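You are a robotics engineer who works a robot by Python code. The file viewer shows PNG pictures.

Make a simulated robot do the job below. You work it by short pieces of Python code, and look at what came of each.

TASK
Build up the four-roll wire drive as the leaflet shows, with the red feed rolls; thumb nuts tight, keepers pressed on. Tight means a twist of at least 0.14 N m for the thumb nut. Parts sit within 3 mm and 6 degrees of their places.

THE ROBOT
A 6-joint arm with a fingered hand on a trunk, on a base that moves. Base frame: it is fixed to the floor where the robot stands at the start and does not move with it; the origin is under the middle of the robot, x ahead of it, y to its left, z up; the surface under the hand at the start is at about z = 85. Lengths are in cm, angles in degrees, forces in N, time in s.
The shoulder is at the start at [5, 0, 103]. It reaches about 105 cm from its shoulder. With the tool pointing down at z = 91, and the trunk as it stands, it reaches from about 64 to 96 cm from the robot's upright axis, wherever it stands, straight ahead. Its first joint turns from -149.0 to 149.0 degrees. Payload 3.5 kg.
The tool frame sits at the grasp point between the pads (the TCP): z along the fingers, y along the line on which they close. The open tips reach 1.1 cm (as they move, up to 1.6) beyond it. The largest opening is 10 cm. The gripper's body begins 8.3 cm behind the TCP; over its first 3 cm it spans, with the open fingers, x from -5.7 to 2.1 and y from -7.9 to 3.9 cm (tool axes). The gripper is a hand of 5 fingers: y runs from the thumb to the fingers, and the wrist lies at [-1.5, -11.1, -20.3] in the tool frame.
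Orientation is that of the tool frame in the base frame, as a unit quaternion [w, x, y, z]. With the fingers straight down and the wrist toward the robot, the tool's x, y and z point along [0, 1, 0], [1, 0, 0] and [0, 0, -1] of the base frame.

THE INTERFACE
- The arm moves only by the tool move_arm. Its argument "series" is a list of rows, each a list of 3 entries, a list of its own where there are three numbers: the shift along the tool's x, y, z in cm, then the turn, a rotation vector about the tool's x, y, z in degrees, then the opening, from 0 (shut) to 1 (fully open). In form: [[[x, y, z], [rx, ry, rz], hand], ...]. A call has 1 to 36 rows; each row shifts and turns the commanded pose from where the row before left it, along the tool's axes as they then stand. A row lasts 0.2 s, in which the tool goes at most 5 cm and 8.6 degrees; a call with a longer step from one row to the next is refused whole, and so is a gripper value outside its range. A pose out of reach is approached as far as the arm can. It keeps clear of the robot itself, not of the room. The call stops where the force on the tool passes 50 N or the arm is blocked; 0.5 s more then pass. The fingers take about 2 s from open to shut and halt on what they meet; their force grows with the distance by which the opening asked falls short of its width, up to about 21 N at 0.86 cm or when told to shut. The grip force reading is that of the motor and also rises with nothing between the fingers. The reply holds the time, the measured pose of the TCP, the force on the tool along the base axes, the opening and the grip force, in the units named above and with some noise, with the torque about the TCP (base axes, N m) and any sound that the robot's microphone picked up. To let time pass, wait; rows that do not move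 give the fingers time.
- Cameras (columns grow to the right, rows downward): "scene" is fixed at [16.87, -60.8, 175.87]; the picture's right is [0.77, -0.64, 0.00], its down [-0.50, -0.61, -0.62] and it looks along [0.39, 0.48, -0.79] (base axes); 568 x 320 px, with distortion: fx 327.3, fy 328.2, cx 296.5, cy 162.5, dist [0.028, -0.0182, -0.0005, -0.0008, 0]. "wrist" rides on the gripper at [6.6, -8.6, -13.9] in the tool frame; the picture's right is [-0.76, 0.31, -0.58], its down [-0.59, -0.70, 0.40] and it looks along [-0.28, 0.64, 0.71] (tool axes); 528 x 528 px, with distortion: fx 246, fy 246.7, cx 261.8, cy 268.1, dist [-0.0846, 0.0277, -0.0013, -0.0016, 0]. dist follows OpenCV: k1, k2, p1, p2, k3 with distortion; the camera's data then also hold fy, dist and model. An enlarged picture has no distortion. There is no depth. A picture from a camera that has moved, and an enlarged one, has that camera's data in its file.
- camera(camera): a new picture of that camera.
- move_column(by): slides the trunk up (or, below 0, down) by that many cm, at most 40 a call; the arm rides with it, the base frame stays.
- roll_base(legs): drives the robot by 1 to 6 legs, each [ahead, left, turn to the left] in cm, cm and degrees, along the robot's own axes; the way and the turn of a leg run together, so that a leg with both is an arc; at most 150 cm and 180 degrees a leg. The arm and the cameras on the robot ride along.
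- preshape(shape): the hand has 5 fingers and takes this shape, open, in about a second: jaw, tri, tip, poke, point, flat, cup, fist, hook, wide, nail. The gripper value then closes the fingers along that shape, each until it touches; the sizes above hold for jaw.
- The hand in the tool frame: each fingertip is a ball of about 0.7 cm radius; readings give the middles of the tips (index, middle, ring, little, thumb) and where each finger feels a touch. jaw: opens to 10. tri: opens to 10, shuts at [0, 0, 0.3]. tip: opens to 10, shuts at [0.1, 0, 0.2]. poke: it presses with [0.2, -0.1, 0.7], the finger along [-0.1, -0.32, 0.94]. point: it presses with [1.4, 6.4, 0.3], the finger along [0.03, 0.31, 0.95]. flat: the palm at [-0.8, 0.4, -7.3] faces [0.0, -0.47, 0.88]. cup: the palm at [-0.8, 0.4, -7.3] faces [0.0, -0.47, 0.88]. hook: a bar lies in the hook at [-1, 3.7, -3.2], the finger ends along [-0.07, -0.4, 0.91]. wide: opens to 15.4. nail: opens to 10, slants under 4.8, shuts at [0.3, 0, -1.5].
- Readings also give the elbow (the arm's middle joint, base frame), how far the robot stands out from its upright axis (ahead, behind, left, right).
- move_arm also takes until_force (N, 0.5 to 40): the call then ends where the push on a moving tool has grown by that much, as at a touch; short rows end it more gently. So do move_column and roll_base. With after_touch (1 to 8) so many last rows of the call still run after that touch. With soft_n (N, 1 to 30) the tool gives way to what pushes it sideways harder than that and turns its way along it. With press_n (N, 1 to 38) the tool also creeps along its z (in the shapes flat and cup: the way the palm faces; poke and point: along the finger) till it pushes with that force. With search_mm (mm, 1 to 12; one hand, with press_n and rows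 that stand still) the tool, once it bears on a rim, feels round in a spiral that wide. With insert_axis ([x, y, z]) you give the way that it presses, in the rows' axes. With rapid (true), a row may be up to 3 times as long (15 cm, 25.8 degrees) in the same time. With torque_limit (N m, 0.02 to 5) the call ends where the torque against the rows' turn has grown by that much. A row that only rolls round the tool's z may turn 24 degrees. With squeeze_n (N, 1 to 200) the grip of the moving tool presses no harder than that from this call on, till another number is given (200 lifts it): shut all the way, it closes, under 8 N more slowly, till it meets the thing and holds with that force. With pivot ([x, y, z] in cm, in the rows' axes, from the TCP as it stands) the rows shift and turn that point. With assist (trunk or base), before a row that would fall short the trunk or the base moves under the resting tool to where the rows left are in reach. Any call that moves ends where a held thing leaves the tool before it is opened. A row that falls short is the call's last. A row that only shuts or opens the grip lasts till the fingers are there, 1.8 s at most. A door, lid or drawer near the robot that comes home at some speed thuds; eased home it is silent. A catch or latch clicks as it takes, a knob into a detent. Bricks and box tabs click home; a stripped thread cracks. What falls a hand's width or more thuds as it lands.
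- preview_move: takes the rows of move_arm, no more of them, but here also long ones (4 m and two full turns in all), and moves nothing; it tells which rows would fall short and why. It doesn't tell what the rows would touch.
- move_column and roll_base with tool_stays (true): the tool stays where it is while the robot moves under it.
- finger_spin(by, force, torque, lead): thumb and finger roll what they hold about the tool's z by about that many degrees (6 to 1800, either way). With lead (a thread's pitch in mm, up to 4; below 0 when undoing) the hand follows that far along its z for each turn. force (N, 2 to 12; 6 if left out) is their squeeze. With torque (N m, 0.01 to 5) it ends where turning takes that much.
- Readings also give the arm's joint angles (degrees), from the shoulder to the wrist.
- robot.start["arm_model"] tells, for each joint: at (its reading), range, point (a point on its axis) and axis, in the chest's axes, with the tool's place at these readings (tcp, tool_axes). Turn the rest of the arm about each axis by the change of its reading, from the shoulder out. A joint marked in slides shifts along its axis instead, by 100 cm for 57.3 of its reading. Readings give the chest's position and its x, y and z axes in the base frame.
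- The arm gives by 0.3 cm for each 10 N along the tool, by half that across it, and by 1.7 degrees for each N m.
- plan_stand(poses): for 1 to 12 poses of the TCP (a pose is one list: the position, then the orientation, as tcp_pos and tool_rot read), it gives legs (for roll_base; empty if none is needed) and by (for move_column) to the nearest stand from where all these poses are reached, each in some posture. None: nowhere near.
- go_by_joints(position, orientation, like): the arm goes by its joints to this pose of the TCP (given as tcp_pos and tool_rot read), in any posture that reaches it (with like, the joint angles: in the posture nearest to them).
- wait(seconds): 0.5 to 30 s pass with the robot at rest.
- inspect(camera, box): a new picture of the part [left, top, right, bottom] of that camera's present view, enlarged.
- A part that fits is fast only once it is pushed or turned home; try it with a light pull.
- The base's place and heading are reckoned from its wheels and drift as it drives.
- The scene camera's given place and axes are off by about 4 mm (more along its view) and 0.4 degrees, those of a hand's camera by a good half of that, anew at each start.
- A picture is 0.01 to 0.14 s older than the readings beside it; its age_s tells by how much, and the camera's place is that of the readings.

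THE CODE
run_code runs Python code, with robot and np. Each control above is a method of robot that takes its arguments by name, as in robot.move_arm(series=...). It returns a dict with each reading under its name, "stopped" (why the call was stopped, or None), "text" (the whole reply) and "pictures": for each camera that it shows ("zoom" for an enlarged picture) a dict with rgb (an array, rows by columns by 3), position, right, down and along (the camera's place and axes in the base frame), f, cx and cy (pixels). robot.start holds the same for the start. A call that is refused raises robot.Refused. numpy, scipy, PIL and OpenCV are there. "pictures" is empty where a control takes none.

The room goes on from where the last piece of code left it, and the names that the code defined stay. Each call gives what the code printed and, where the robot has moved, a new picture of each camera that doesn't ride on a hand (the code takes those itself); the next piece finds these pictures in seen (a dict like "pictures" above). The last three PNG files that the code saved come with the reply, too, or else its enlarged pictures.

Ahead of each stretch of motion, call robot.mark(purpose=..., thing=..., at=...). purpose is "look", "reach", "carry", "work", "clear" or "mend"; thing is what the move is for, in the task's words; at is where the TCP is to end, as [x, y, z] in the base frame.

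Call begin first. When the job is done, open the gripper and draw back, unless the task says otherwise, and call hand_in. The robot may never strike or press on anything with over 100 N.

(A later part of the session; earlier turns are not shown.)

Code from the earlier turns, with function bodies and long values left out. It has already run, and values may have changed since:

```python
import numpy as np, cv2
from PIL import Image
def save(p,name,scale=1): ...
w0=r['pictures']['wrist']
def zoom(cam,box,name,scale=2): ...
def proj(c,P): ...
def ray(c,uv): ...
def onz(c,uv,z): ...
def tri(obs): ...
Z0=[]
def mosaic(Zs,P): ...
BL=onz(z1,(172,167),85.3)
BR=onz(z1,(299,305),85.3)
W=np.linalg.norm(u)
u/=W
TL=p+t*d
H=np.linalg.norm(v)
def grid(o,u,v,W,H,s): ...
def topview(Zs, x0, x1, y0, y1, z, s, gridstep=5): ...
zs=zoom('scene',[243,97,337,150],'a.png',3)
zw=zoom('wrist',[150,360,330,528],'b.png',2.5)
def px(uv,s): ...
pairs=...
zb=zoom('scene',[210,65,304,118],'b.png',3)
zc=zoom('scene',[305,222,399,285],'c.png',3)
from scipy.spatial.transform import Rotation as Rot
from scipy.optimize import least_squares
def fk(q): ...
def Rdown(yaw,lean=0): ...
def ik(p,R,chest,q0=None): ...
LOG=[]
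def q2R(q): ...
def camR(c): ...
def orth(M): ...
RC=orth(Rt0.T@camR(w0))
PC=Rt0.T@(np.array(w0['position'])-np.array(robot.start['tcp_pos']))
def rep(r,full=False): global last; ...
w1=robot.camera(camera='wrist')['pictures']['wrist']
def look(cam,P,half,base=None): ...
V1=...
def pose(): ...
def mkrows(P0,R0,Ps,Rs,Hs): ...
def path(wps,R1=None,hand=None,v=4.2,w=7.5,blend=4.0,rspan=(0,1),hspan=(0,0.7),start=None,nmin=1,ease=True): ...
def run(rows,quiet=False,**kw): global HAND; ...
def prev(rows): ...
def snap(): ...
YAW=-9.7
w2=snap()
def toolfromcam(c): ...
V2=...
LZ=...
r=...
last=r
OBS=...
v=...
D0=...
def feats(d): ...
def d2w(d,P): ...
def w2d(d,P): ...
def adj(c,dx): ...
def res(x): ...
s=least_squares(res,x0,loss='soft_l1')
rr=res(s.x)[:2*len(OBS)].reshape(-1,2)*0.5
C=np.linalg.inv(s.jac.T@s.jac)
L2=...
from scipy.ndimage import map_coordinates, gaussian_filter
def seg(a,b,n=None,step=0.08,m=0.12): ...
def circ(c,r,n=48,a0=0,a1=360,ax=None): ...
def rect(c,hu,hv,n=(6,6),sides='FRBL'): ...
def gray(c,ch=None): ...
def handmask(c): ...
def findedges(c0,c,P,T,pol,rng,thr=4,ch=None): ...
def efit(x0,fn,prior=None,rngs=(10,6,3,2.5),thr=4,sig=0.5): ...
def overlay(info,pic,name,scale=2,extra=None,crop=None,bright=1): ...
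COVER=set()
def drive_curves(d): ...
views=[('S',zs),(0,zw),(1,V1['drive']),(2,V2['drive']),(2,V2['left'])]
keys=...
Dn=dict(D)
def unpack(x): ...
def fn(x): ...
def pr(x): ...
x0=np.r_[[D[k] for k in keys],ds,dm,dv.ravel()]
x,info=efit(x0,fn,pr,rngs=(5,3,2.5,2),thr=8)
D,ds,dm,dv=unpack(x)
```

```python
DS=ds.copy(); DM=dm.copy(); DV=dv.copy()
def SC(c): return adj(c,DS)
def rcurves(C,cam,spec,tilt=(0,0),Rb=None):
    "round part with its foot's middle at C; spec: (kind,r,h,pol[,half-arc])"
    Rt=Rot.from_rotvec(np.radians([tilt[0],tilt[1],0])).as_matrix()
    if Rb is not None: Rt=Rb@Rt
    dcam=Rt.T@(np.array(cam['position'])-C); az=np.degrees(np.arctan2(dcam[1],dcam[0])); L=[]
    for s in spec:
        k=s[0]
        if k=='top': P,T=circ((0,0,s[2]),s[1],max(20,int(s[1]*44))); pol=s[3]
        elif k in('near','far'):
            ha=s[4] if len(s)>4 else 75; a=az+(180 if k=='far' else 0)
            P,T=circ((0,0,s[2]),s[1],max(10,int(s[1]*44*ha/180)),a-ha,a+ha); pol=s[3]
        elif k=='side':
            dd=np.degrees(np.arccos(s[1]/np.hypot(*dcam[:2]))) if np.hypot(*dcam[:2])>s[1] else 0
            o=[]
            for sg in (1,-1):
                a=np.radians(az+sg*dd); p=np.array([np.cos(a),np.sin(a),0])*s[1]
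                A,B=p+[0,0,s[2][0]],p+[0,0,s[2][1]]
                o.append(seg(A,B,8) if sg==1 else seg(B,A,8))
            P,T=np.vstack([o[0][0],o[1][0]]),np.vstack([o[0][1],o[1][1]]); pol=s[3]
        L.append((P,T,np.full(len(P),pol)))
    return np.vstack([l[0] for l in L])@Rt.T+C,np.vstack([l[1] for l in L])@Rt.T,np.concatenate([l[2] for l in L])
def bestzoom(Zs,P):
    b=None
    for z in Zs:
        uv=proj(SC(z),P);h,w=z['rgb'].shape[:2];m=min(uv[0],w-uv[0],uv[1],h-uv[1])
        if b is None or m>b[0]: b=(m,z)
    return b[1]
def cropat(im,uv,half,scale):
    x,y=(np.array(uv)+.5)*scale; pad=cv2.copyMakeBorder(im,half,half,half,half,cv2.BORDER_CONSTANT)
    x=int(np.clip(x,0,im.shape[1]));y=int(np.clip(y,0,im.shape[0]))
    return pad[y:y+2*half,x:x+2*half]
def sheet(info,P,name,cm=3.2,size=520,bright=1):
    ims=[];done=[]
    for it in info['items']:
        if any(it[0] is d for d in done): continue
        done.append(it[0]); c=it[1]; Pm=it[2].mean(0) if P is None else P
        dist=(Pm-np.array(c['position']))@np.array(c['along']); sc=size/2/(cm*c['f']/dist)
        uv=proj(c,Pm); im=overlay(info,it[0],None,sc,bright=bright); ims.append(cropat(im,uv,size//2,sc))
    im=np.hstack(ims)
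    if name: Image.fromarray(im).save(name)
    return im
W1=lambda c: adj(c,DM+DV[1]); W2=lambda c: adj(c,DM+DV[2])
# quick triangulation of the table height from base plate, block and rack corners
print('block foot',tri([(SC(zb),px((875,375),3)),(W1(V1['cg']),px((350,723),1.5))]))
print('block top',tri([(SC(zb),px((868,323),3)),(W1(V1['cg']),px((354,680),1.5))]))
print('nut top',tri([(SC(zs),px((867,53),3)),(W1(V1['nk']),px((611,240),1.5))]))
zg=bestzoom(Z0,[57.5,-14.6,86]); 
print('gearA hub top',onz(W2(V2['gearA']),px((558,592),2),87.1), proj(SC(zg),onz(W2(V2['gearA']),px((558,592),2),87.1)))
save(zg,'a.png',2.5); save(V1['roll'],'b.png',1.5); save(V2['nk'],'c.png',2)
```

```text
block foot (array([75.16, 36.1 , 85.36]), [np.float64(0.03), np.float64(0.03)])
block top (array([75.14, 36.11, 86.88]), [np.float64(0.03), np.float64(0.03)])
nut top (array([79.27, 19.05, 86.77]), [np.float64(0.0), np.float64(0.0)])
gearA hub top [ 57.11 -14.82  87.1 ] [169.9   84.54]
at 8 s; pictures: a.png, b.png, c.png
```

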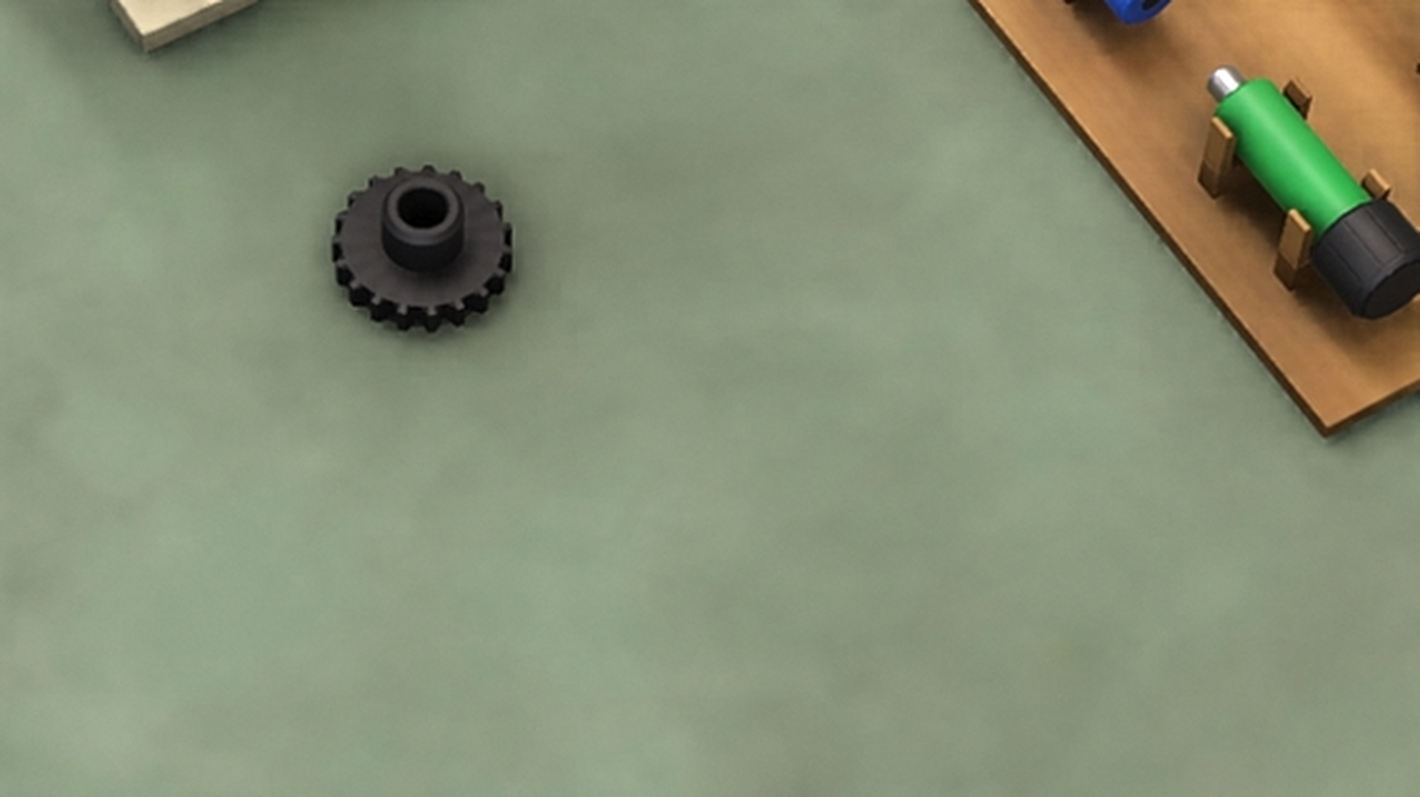

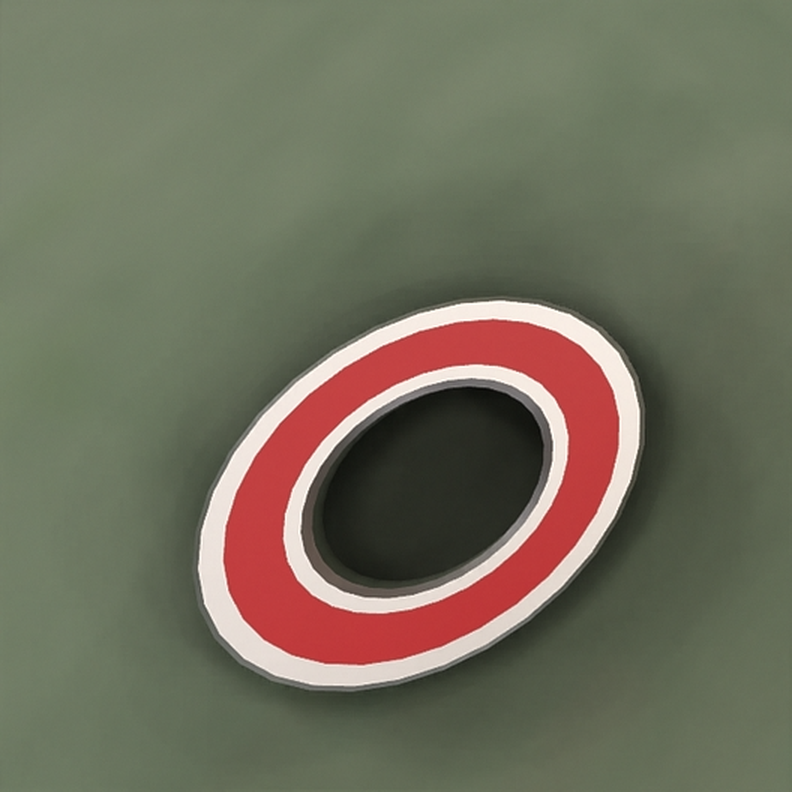

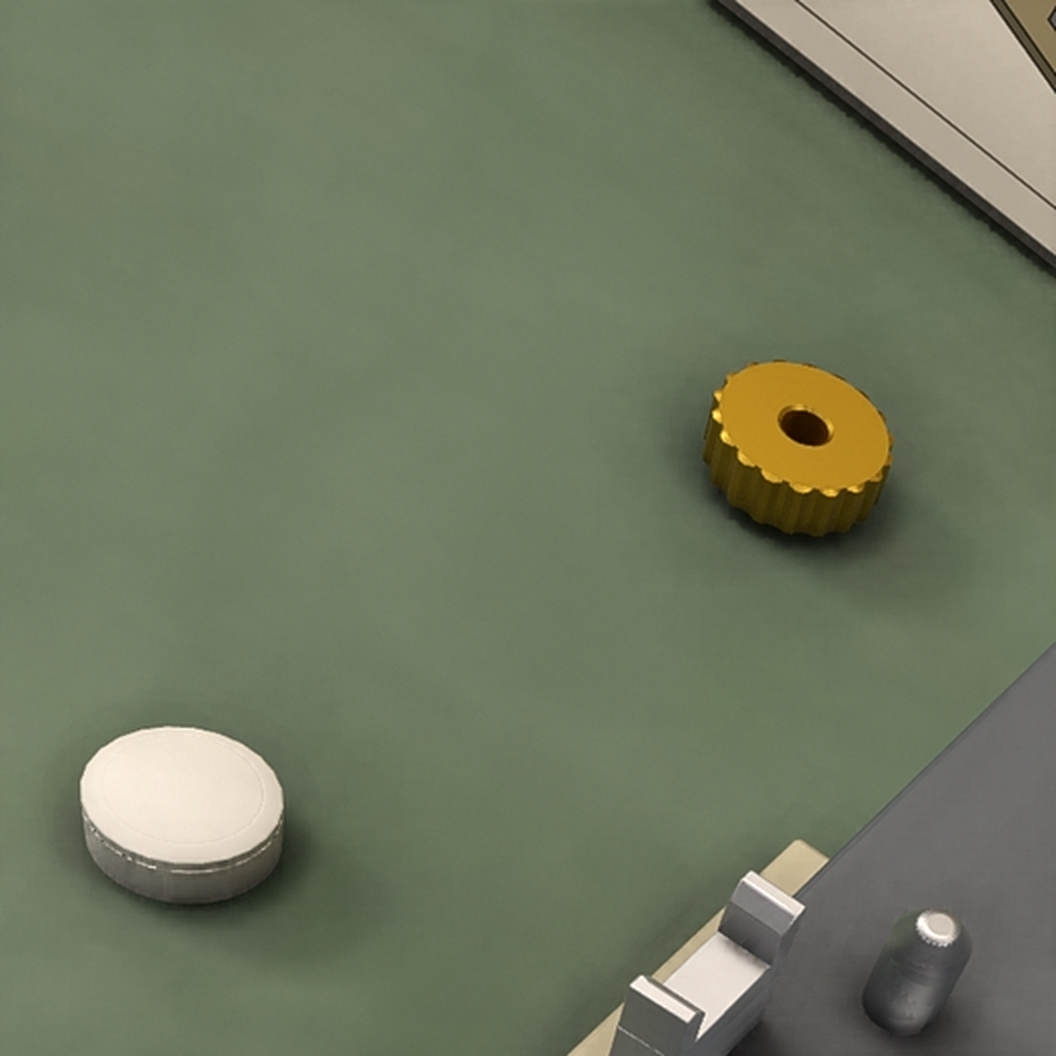

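```python
ZT=85.35
def spec_roll(p): return [('top',p['ro'],p['h'],-1),('top',p['ri'],p['h'],1)]
def spec_roll2(p): return [('near',p['R'],p['hg'],0,60),('side',p['R'],(0.1,p['h']-0.1),0)]
def spec_gear(p): return [('top',p['rb'],p['h'],-1),('near',p['rh'],p['hd'],-1,80),('near',p['rr'],p['hd'],1,75),('near',p['rt'],p['h'],1,80)]
def spec_nut(p): return [('top',p['rb'],p['h'],-1),('far',p['rt'],p['h'],1,80),('near',p['R'],0.03,0,50)]
def spec_keep(p): return [('top',p['R'],p['h'],1),('near',p['R'],0.02,1,70)]
def fitdims(views,C0,p0,specs,rngs=(8,5,3,2),thr=3,zs_=0.3,ch=None):
    ks=list(p0)
    def fn(x):
        p=dict(zip(ks,x[3:])); return [(c,cc,*rcurves(x[:3],cc,specs(p)),ch) for c,cc in views]
    def pr(x): return np.r_[(x[:2]-C0[:2])/2,(x[2]-ZT)/zs_,(x[3:]-[p0[k] for k in ks])/0.3]
    x,info=efit(np.r_[C0,[p0[k] for k in ks]],fn,pr,rngs,thr)
    print(x[:3],{k:round(v,3) for k,v in zip(ks,x[3:])},info['n'],info['inl'],round(info['med'],2))
    return x[:3],dict(zip(ks,x[3:])),info
P=tri([(SC(zg),px((422,207),2.5)),(W2(V2['gearA']),px((558,592),2))]);print(P)
Cg,PG,ig=fitdims([(zg,SC(zg)),(V2['gearA'],W2(V2['gearA']))],np.r_[P[0][:2],ZT],dict(rb=.54,h=P[0][2]-ZT,rh=.92,hd=.7,rr=1.8,rt=.75),spec_gear,thr=1.5,zs_=0.01)
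P=tri([(SC(zb),px((550,776),3)),(W1(V1['roll']),px((427,488),1.5))]);print(P)
Cr,PR,ir=fitdims([(zb,SC(zb)),(V1['roll'],W1(V1['roll']))],np.r_[P[0][:2],ZT],dict(ro=1.6,ri=1.15,h=P[0][2]-ZT),spec_roll,zs_=0.01,ch=[0,1,0])
Cn,PN,inn=fitdims([(zs,SC(zs)),(V1['nk'],W1(V1['nk'])),(V2['nk'],W2(V2['nk']))],np.array([79.27,19.05,ZT]),dict(rb=.33,h=1.42,rt=1.15,R=1.25),spec_nut,zs_=0.01,ch=[1,0,0])
P=tri([(W1(V1['nk']),px((168,680),1.5)),(W2(V2['nk']),px((182,794),2))]);print(P)
Ck,PK,ik_=fitdims([(V1['nk'],W1(V1['nk'])),(V2['nk'],W2(V2['nk']))],np.r_[P[0][:2],ZT],dict(R=1.,h=1.4),spec_keep,zs_=0.01)
Image.fromarray(np.vstack([sheet(ig,None,None,bright=1.8),sheet(ir,None,None)])).save('a.png');sheet(inn,None,'b.png',2);sheet(ik_,None,'c.png',2);
```

```text
(array([ 57.09, -14.73,  87.2 ]), [np.float64(0.0), np.float64(0.0)])
Traceback (most recent call last):
  File "code17", line 17, in <module>
    Cg,PG,ig=fitdims([(zg,SC(zg)),(V2['gearA'],W2(V2['gearA']))],np.r_[P[0][:2],ZT],dict(rb=.54,h=P[0][2]-ZT,rh=.92,hd=.7,rr=1.8,rt=.75),spec_gear,thr=1.5,zs_=0.01)
             ~~~~~~~^^^^^^^^^^^^^^^^^^^^^^^^^^^^^^^^^^^^^^^^^^^^^^^^^^^^^^^^^^^^^^^^^^^^^^^^^^^^^^^^^^^^^^^^^^^^^^^^^^^^^^^^^^^^^^^^^^^^^^^^^^^^^^^^^^^^^^^^^^^^^^^^
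  File "code17", line 13, in fitdims
    x,info=efit(np.r_[C0,[p0[k] for k in ks]],fn,pr,rngs,thr)
           ~~~~^^^^^^^^^^^^^^^^^^^^^^^^^^^^^^^^^^^^^^^^^^^^^^
  File "code15", line 57, in efit
    s=least_squares(r,x,loss=loss,max_nfev=40); x=s.x
  File "code15", line 50, in r
    o=[(((proj(it[1],it[2])-E)*n).sum(1)[ok])/sig for it,(E,n,ok) in zip(fn(x),M)]
          ~~~~~~~~~~~~~~~~~^~
ValueError: operands could not be broadcast together with shapes (86,2) (87,2)
at 8 s; pictures: none, as the robot has not moved
```

```python
def rcurves(C,cam,spec,tilt=(0,0),Rb=None):
    Rt=Rot.from_rotvec(np.radians([tilt[0],tilt[1],0])).as_matrix()
    if Rb is not None: Rt=Rb@Rt
    dcam=Rt.T@(np.array(cam['position'])-C); az=np.degrees(np.arctan2(dcam[1],dcam[0])); L=[]
    for s in spec:
        k=s[0]
        if k=='top': P,T=circ((0,0,s[2]),s[1],s[4] if len(s)>4 else 48); pol=s[3]
        elif k in('near','far'):
            ha=s[4] if len(s)>4 else 75; a=az+(180 if k=='far' else 0)
            P,T=circ((0,0,s[2]),s[1],max(8,int(ha/3)),a-ha,a+ha); pol=s[3]
        elif k=='side':
            dd=np.degrees(np.arccos(min(1,s[1]/np.hypot(*dcam[:2]))))
            o=[]
            for sg in (1,-1):
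                a=np.radians(az+sg*dd); p=np.array([np.cos(a),np.sin(a),0])*s[1]
                A,B=p+[0,0,s[2][0]],p+[0,0,s[2][1]]
                o.append(seg(A,B,8) if sg==1 else seg(B,A,8))
            P,T=np.vstack([o[0][0],o[1][0]]),np.vstack([o[0][1],o[1][1]]); pol=s[3]
        L.append((P,T,np.full(len(P),pol)))
    return np.vstack([l[0] for l in L])@Rt.T+C,np.vstack([l[1] for l in L])@Rt.T,np.concatenate([l[2] for l in L])
P=tri([(SC(zg),px((422,207),2.5)),(W2(V2['gearA']),px((558,592),2))]);print(P)
Cg,PG,ig=fitdims([(zg,SC(zg)),(V2['gearA'],W2(V2['gearA']))],np.r_[P[0][:2],ZT],dict(rb=.54,h=P[0][2]-ZT,rh=.92,hd=.7,rr=1.8,rt=.75),spec_gear,thr=1.5,zs_=0.01)
P=tri([(SC(zb),px((550,776),3)),(W1(V1['roll']),px((427,488),1.5))]);print(P)
Cr,PR,ir=fitdims([(zb,SC(zb)),(V1['roll'],W1(V1['roll']))],np.r_[P[0][:2],ZT],dict(ro=1.6,ri=1.15,h=P[0][2]-ZT),spec_roll,zs_=0.01,ch=[0,1,0])
Cn,PN,inn=fitdims([(zs,SC(zs)),(V1['nk'],W1(V1['nk'])),(V2['nk'],W2(V2['nk']))],np.array([79.27,19.05,ZT]),dict(rb=.33,h=1.42,rt=1.15,R=1.25),spec_nut,zs_=0.01,ch=[1,0,0])
P=tri([(W1(V1['nk']),px((168,680),1.5)),(W2(V2['nk']),px((182,794),2))]);print(P)
Ck,PK,ik_=fitdims([(V1['nk'],W1(V1['nk'])),(V2['nk'],W2(V2['nk']))],np.r_[P[0][:2],ZT],dict(R=1.,h=1.4),spec_keep,zs_=0.01)
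Image.fromarray(np.vstack([sheet(ig,None,None,bright=1.8),sheet(ir,None,None)])).save('a.png');sheet(inn,None,'b.png',2);sheet(ik_,None,'c.png',2);
```

```text
(array([ 57.09, -14.73,  87.2 ]), [np.float64(0.0), np.float64(0.0)])
[ 57.1  -14.74  85.35] {'rb': np.float64(0.541), 'h': np.float64(1.827), 'rh': np.float64(0.894), 'hd': np.float64(0.671), 'rr': np.float64(1.784), 'rt': np.float64(0.734)} 236 236 0.12
(array([61.15, 28.41, 86.39]), [np.float64(0.02), np.float64(0.02)])
[61.16 28.41 85.35] {'ro': np.float64(1.587), 'ri': np.float64(1.146), 'h': np.float64(1.087)} 192 192 0.21
[79.24 19.06 85.36] {'rb': np.float64(0.346), 'h': np.float64(1.388), 'rt': np.float64(1.24), 'R': np.float64(1.072)} 267 267 0.37
(array([69.15, 21.93, 86.41]), [np.float64(0.0), np.float64(0.0)])
[69.18 21.92 85.32] {'R': np.float64(0.996), 'h': np.float64(1.056)} 142 142 0.27
at 8 s; pictures: a.png, b.png, c.png
```

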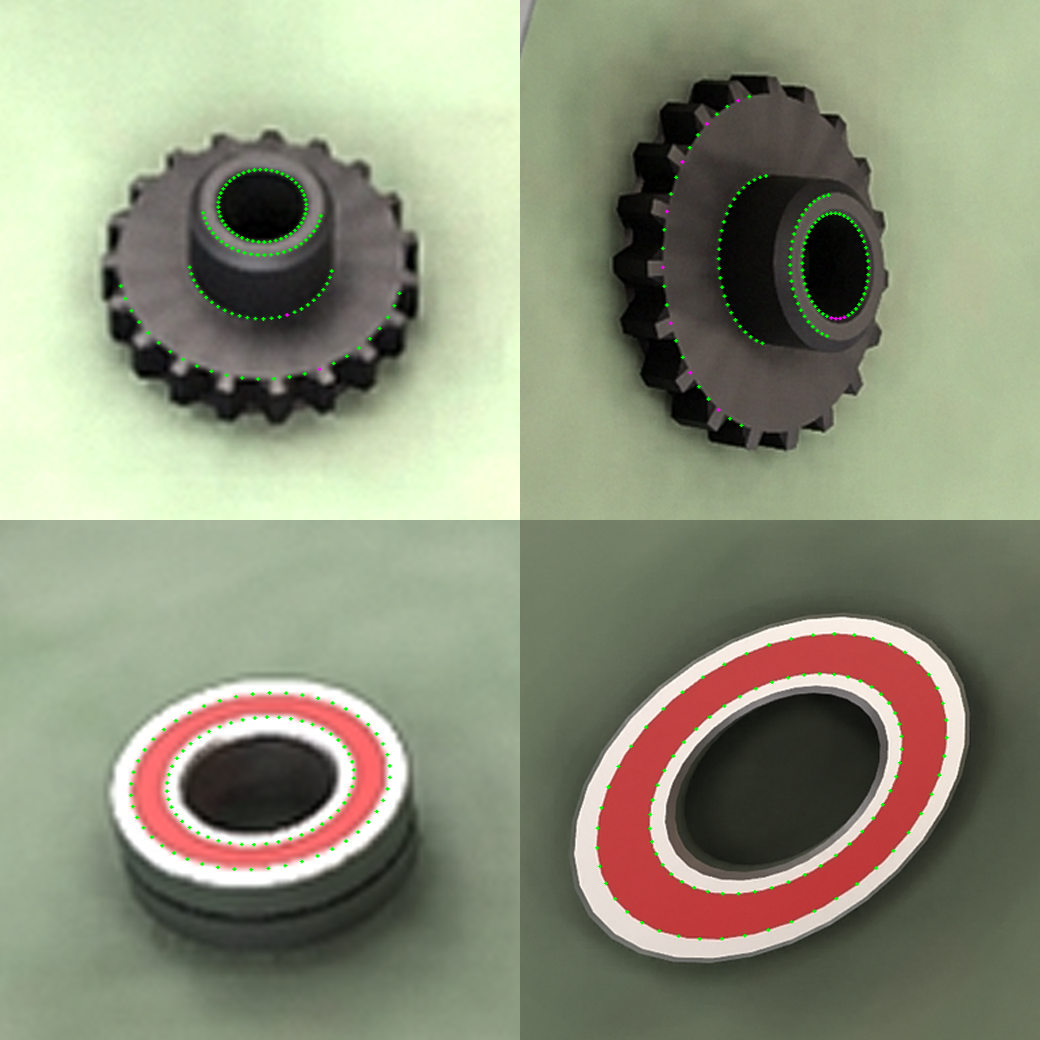

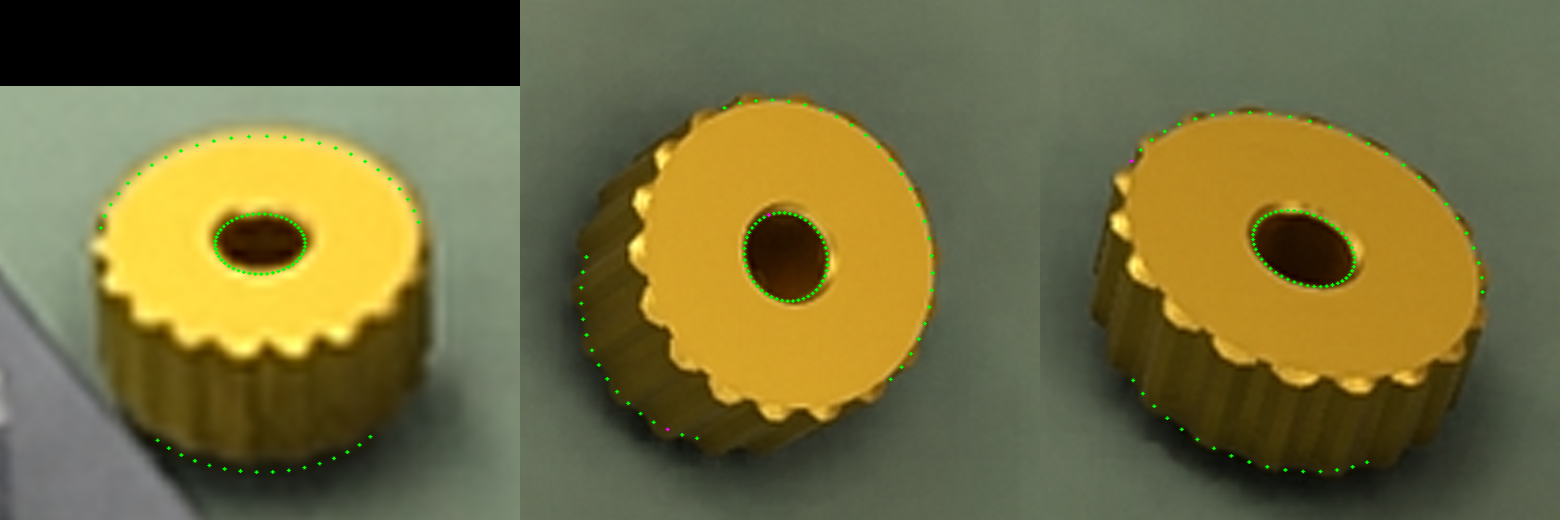

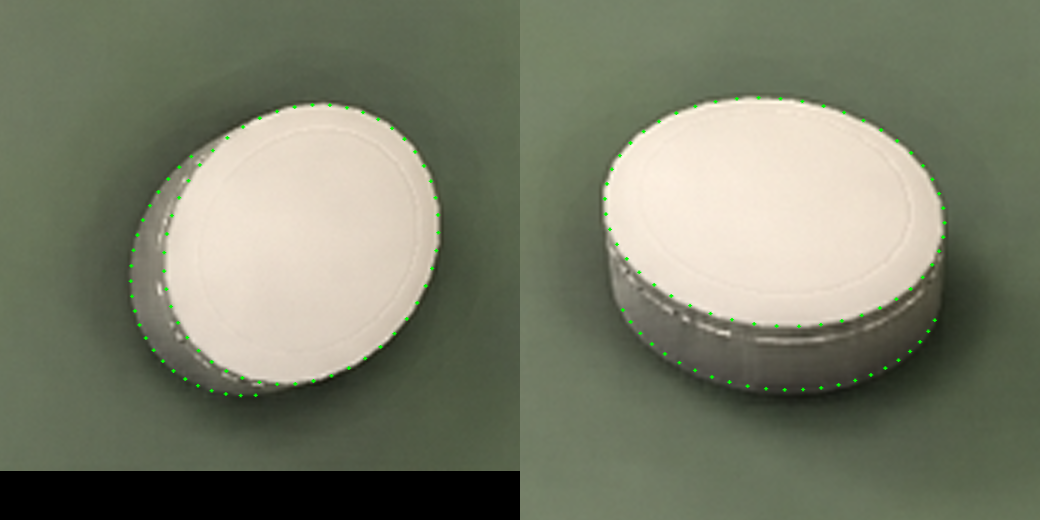

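```python
ZT=85.2
PG.update(h=2.0,hd=0.83); PR.update(h=1.22,R=1.85); PN.update(h=1.6); PK.update(h=1.22)
def spec_pin(p): return [('top',p['rb'],p['h'],-1),('near',p['rr'],p['hd'],1,75),('far',p['rr'],p['hd'],1,75)]
h0=onz(SC(zc),px((466,750),3),ZT+2.0); print(h0, onz(SC(zc),px((464,772),3),ZT+0.8))
Cp,PP,ip=fitdims([(zc,SC(zc))],np.r_[h0[:2],ZT],dict(rb=.45,h=2.0,hd=.8,rr=1.2),spec_pin,zs_=0.01,rngs=(4,3,2),ch=[1,0,0])
def arc(p0,p1,zs=None,n=3,sh=None,rmin=0):
    sh=np.array(last['chest position'][:2])+[5,0] if sh is None else sh
    a=np.array(p0[:2])-sh;b=np.array(p1[:2])-sh
    r0,r1=np.hypot(*a),np.hypot(*b);t0,t1=np.arctan2(a[1],a[0]),np.arctan2(b[1],b[0]);o=[]
    for i in range(1,n+1):
        f=i/(n+1);r=max(rmin,r0+(r1-r0)*f);t=t0+(t1-t0)*f
        o.append([sh[0]+r*np.cos(t),sh[1]+r*np.sin(t),zs[i-1] if zs is not None else p0[2]+(p1[2]-p0[2])*f])
    return o
tgt=np.array([Cp[0]-0.17,Cp[1]+0.03,ZT+5.5])
rows=path(arc(pose()[0],tgt,zs=[103,100,96],rmin=58.5)+[tgt],Rdown(YAW),hand=0.26,blend=7)
r=prev(rows)
if 'every row is in reach' in r['text']:
    run(rows); print(last['fingertips'],last['joint angles'],last['trunk travel left (down, up)'])
    w=snap(); zp=look('wrist',Cp+[0,0,2.5],44,w); save(zp,'a.png',2)
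    sp=look('scene',Cp+[0,0,2.5],47); save(sp,'b.png',2)
sheet(ip,None,'c.png',2.5);
```

```text
[ 43.12 -41.22  87.2 ] [ 43.18 -41.22  86.  ]
[ 43.18 -41.18  85.2 ] {'rb': np.float64(0.465), 'h': np.float64(1.853), 'hd': np.float64(0.946), 'rr': np.float64(1.222)} 98 98 0.14
16 rows; every row is in reach
fingertips at the last pose, as now bent (base frame): [[45.4, -40.8, 90.4], [45.0, -42.6, 90.4], [40.8, -43.3, 94.9], [40.7, -44.4, 95.7], [40.5, -40.9, 90.5]]
t12.1 tcp [ 42.71 -40.89  90.75] yaw -9.6 z_ax [-0.003, 0.003, -1.0] F [-0.1  0.  -0.5] w 2.67 gf 0.0 stop: None
   > joints allow a turn about the tool's z of: [20.0, -10.0]
[[0.95, 1.98, 0.36], [-0.92, 2.08, 0.41], [-2.28, -1.8, -4.08], [-3.41, -1.58, -4.93], [-0.05, -2.1, 0.24]] [56.6, 108.1, 0.0, 1.8, 26.3, -82.0, -44.6] [-44.5, 26.5]
at 12 s; pictures: scene, a.png, b.png, c.png
```

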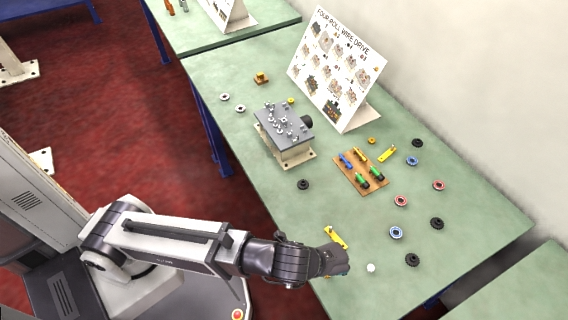

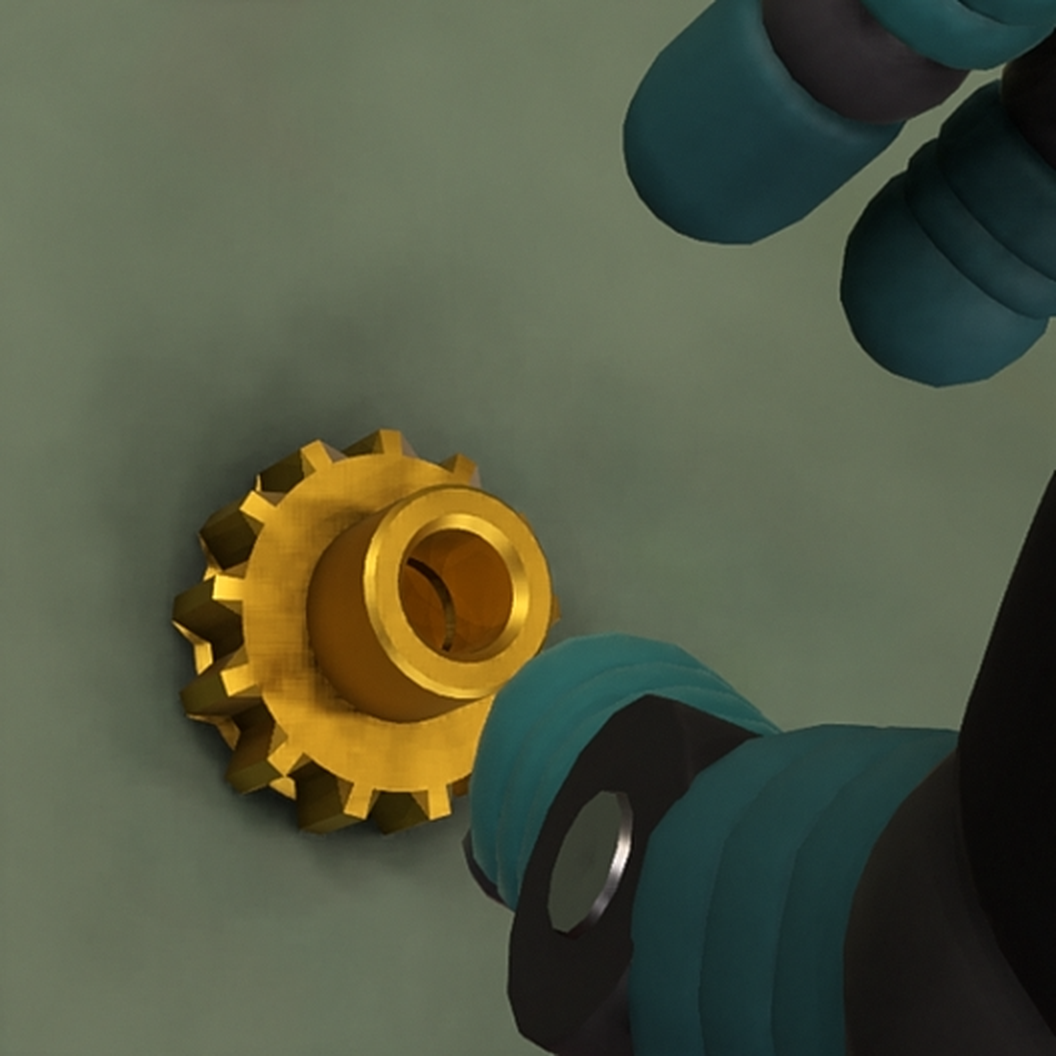

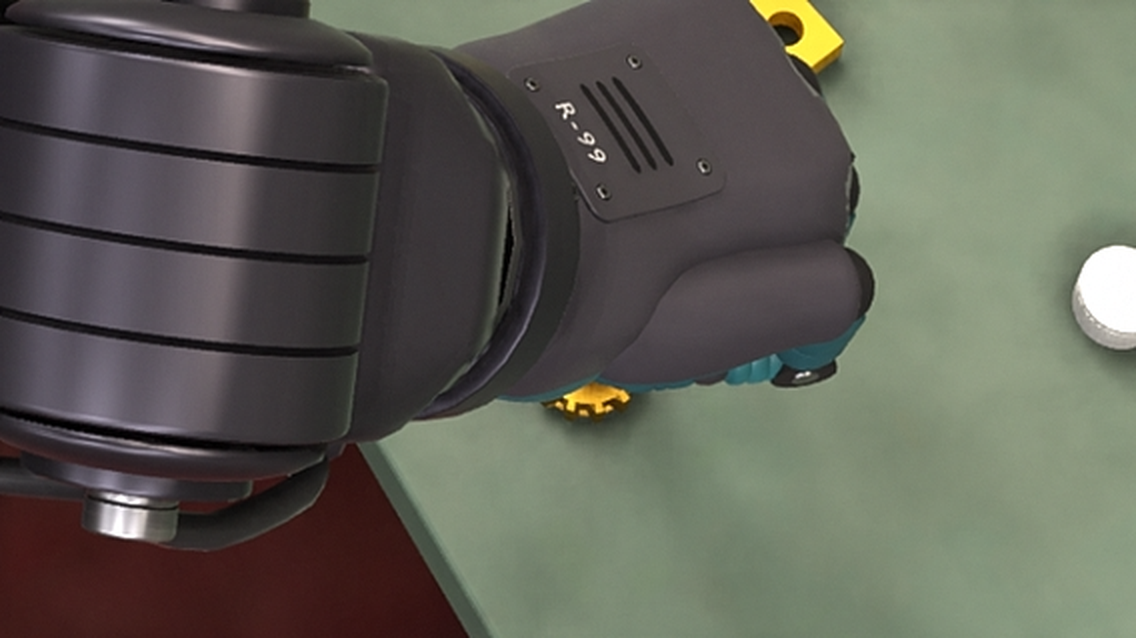

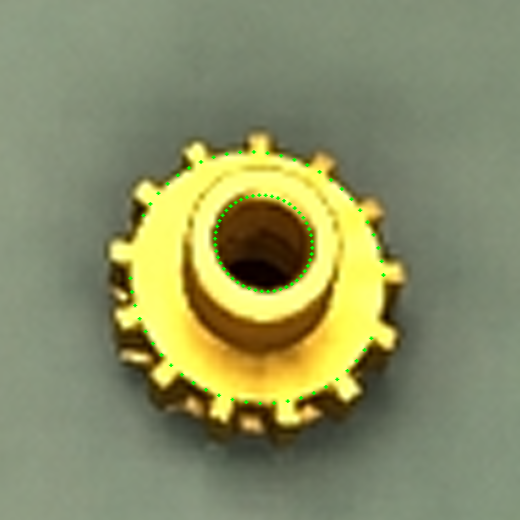

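```python
# dead-reckoned commanded pose
def T_(p,R): M=np.eye(4);M[:3,:3]=R;M[:3,3]=p;return M
def Tr(r): return T_(np.array(r['tcp_pos'],float),q2R(r['tool_rot']))
C0=T_([71.14,21.04,105.13],Rdown(0))
C1=C0@np.linalg.inv(Tr(LOG[1]))@T_([61,4.5,104],Rdown(YAW))
C2=C1@np.linalg.inv(Tr(LOG[2]))@T_(tgt,Rdown(YAW))
for Cm,r,c,d in ((C0,LOG[1],w1,DV[1]),(C1,LOG[2],w2,DV[2]),(C2,LOG[3],w,np.zeros(6))):
    p,R=toolfromcam(c); p2,R2=toolfromcam(adj(c,d-DV[0]))
    rv=lambda R: np.degrees(Rot.from_matrix(R@Cm[:3,:3].T).as_rotvec())
    print(Cm[:3,3],np.round(Cm[:3,2],4).tolist(),'read-cmd',Tr(r)[:3,3]-Cm[:3,3],rv(Tr(r)[:3,:3]),'cam-cmd',p-Cm[:3,3],rv(R),'reg-cmd',p2-Cm[:3,3],rv(R2))
def toolcam(c,dx=None):
    "this picture's camera expressed in the tool frame"
    o=dict(c); o['position']=PC.copy(); o['right'],o['down'],o['along']=RC.T
    return adj(o,DM+DV[0] if dx is None else dx)
def ballcurve(c,Cb,r,a0,a1,n=20):
    d=Cb-np.array(c['position']);d/=np.linalg.norm(d); e1=np.array(c['right'])-d*(d@np.array(c['right']));e1/=np.linalg.norm(e1);e2=-np.cross(d,e1)
    a=np.radians(np.linspace(a0,a1,n))[:,None]
    return Cb+r*(np.cos(a)*e1+np.sin(a)*e2),-np.sin(a)*e1+np.cos(a)*e2
def showtips(c,tips,name,scale=2,dx=None):
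    tc=toolcam(c,dx); im=cv2.resize(np.asarray(c['rgb']).astype(np.uint8),None,fx=scale,fy=scale,interpolation=cv2.INTER_CUBIC)
    for i in (0,1,4):
        for p in (proj(tc,ballcurve(tc,np.array(tips[i]),0.7,0,360,60)[0])+.5)*scale-.5: cv2.circle(im,(int(round(p[0])),int(round(p[1]))),1,(255,0,255),-1)
    if name: Image.fromarray(im).save(name)
    return im
def spec_pin(p): return [('top',p['rb'],p['h'],0),('top',p['rt'],p['h'],0),('near',p['rr'],p['hd'],1,100),('near',p['rh'],p['hd'],-1,80)]
wc=adj(zp,DM)
h0=tri([(wc,px((457,592),2)),(SC(zc),px((466,750),3))]);print(h0)
Cp,PP,ip=fitdims([(zp,wc)],np.r_[h0[0][:2],ZT],dict(rb=.53,rt=.72,h=h0[0][2]-ZT,hd=.8,rr=1.22,rh=.8),spec_pin,zs_=0.01,rngs=(10,6,4,3,2),ch=[1,0,0])
sheet(ip,None,'b.png',2,800)
showtips(zp,last['fingertips'],'a.png');showtips(w1,LOG[1]['fingertips'],'c.png',2);
```

```text
[ 71.14  21.04 105.13] [0.0, 0.0, -1.0] read-cmd [0.07 0.04 0.02] [-0.16 -0.16 -0.08] cam-cmd [-0.05 -0.08 -0.08] [-0.09  0.12 -0.06] reg-cmd [0.05 0.   0.06] [-0.11 -0.09 -0.07]
[ 60.95   4.45 103.96] [-0.0028, 0.0028, -1.0] read-cmd [ 0.27  0.07 -0.15] [-0.07 -0.09  0.05] cam-cmd [ 0.15  0.29 -0.25] [-0.03  0.2  -0.05] reg-cmd [ 0.31  0.1  -0.14] [-0.07  0.08 -0.04]
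[ 42.68 -41.18  90.82] [-0.0015, 0.0013, -1.0] read-cmd [ 0.03  0.29 -0.07] [0.1  0.06 0.18] cam-cmd [ 0.09  0.17 -0.06] [0.06 0.18 0.03] reg-cmd [0.16 0.13 0.01] [0.03 0.1  0.04]
(array([ 43.14, -41.18,  86.99]), [np.float64(0.04), np.float64(0.04)])
[ 43.14 -41.21  85.2 ] {'rb': np.float64(0.436), 'rt': np.float64(0.739), 'h': np.float64(1.749), 'hd': np.float64(0.837), 'rr': np.float64(1.21), 'rh': np.float64(0.735)} 129 128 0.15
at 12 s; pictures: b.png, a.png, c.png
```

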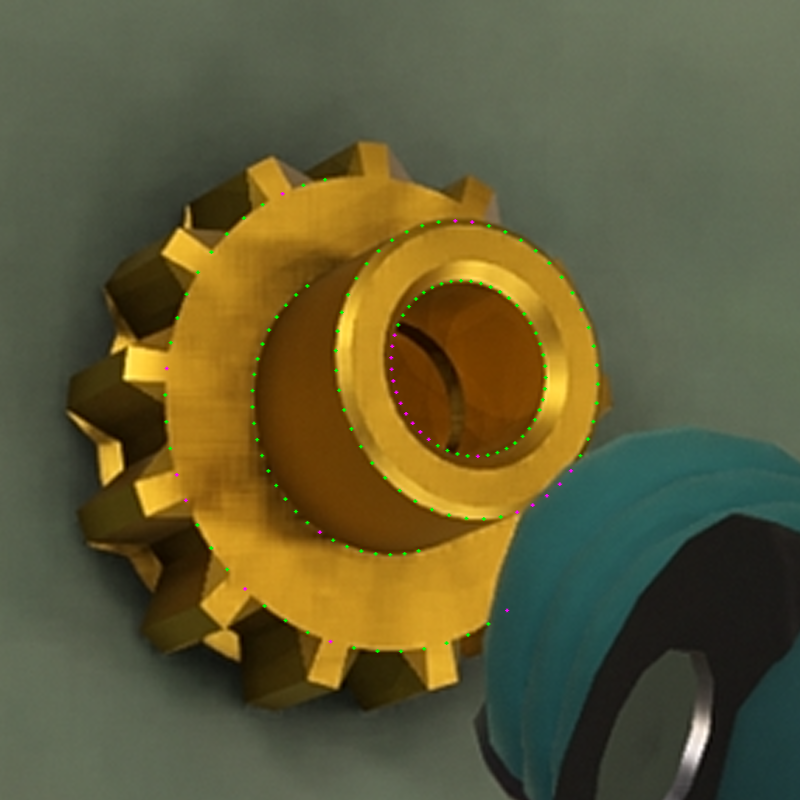

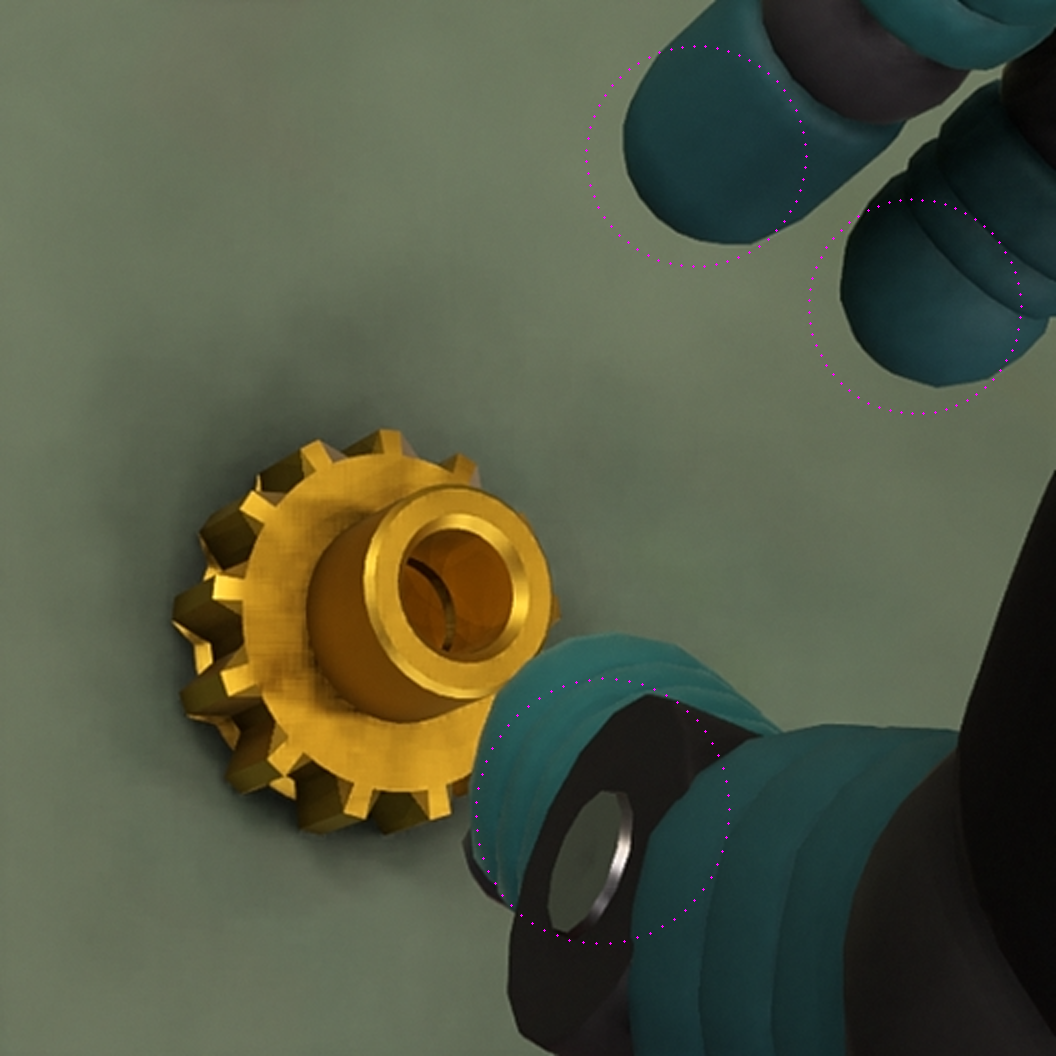

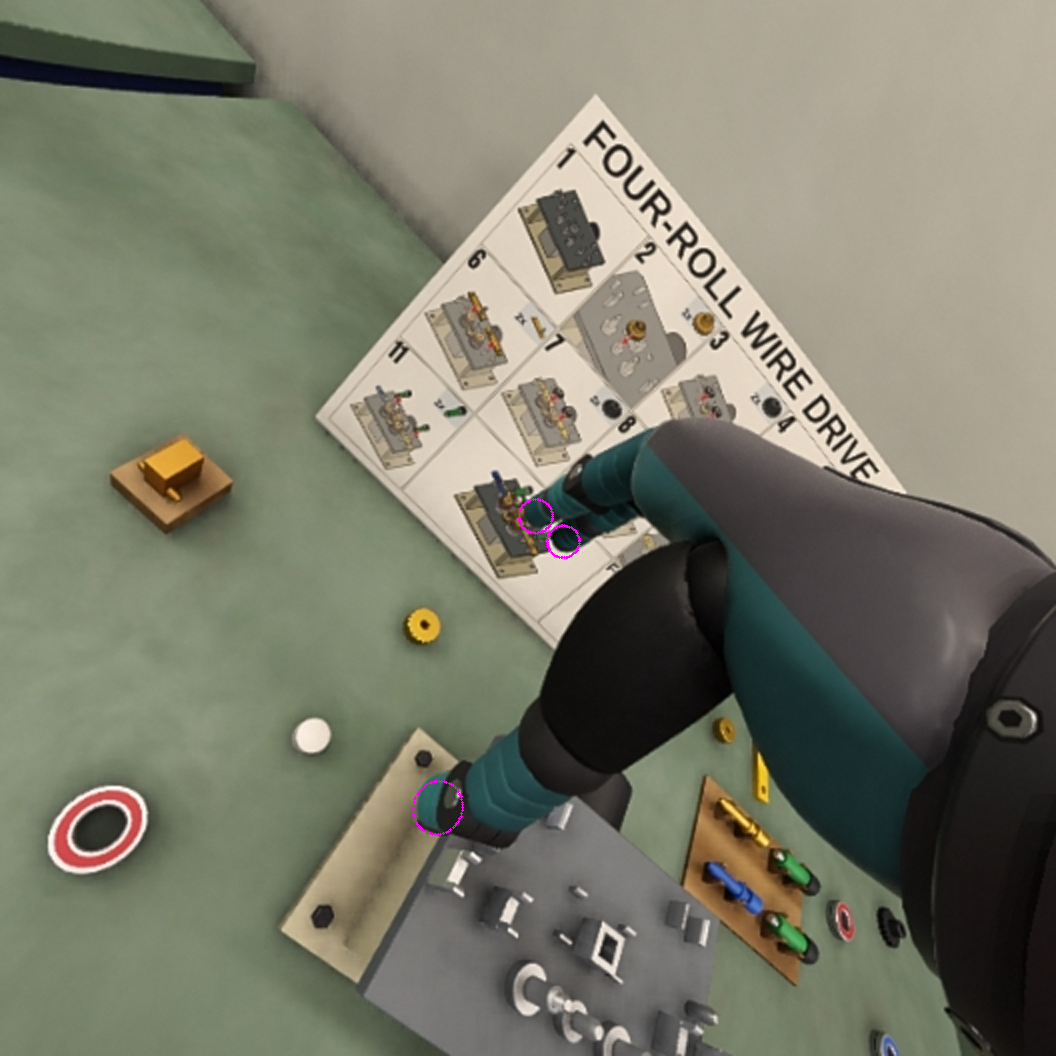

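```python
TIPV=[(zp,LOG[3]['fingertips']),(V2['drive'],[[0.92,2.36,0.38],[-0.92,2.38,0.42],0,0,[0.01,-2.42,0.24]]),(V1['drive'],LOG[1]['fingertips']),(zw,robot.start['fingertips']),(w1,LOG[1]['fingertips']),(w0,robot.start['fingertips'])]
TV=[]
for c,t in TIPV:
    c2={k:v for k,v in c.items() if not k.startswith('_')}; c2['_m']=np.zeros(c['rgb'].shape[:2],bool); TV.append((c2,t))
M0=DM+DV[0]
def fn(x):
    o=[]
    for c,t in TV:
        tc=toolcam(c,x[:6]); L=[ballcurve(tc,np.array(t[0]),x[6],150,290),ballcurve(tc,np.array(t[1]),x[6],160,290),ballcurve(tc,np.array(t[4]),x[7],90,185)]
        P=np.vstack([l[0] for l in L]);T=np.vstack([l[1] for l in L]); o.append((c,tc,P,T,np.full(len(P),-1),[1,0,0],min(1,c['f']/1200)))
    return o
def pr(x): return np.r_[(x[:3])/0.25,(x[3:6]-M0[3:])/0.1,(x[6:]-0.7)/0.1]
x,it_=efit(np.r_[M0+[-0.12,0.16,0,0,0,0],0.65,0.72],fn,pr,rngs=(14,9,6,4),thr=3,sig=2)
print(M0,x,it_['sd'],it_['n'],it_['inl'],it_['med'])
Image.fromarray(np.hstack([overlay(it_,TV[i][0],None,1.3) for i in (0,1)])).save('a.png')
Image.fromarray(np.hstack([overlay(it_,TV[2][0],None,1.3),overlay(it_,TV[4][0],None,4)[900:1586+100,700:1386][:686]])).save('b.png')
```

```text
[ 0.01 -0.07  0.    0.16  0.2   0.14] [-0.2   0.02 -0.05  0.08  0.3   0.3   0.68  0.81] [0.03 0.04 0.05 0.1  0.09 0.09 0.01 0.01] 232 190 0.5908460748186797
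at 12 s; pictures: a.png, b.png
```

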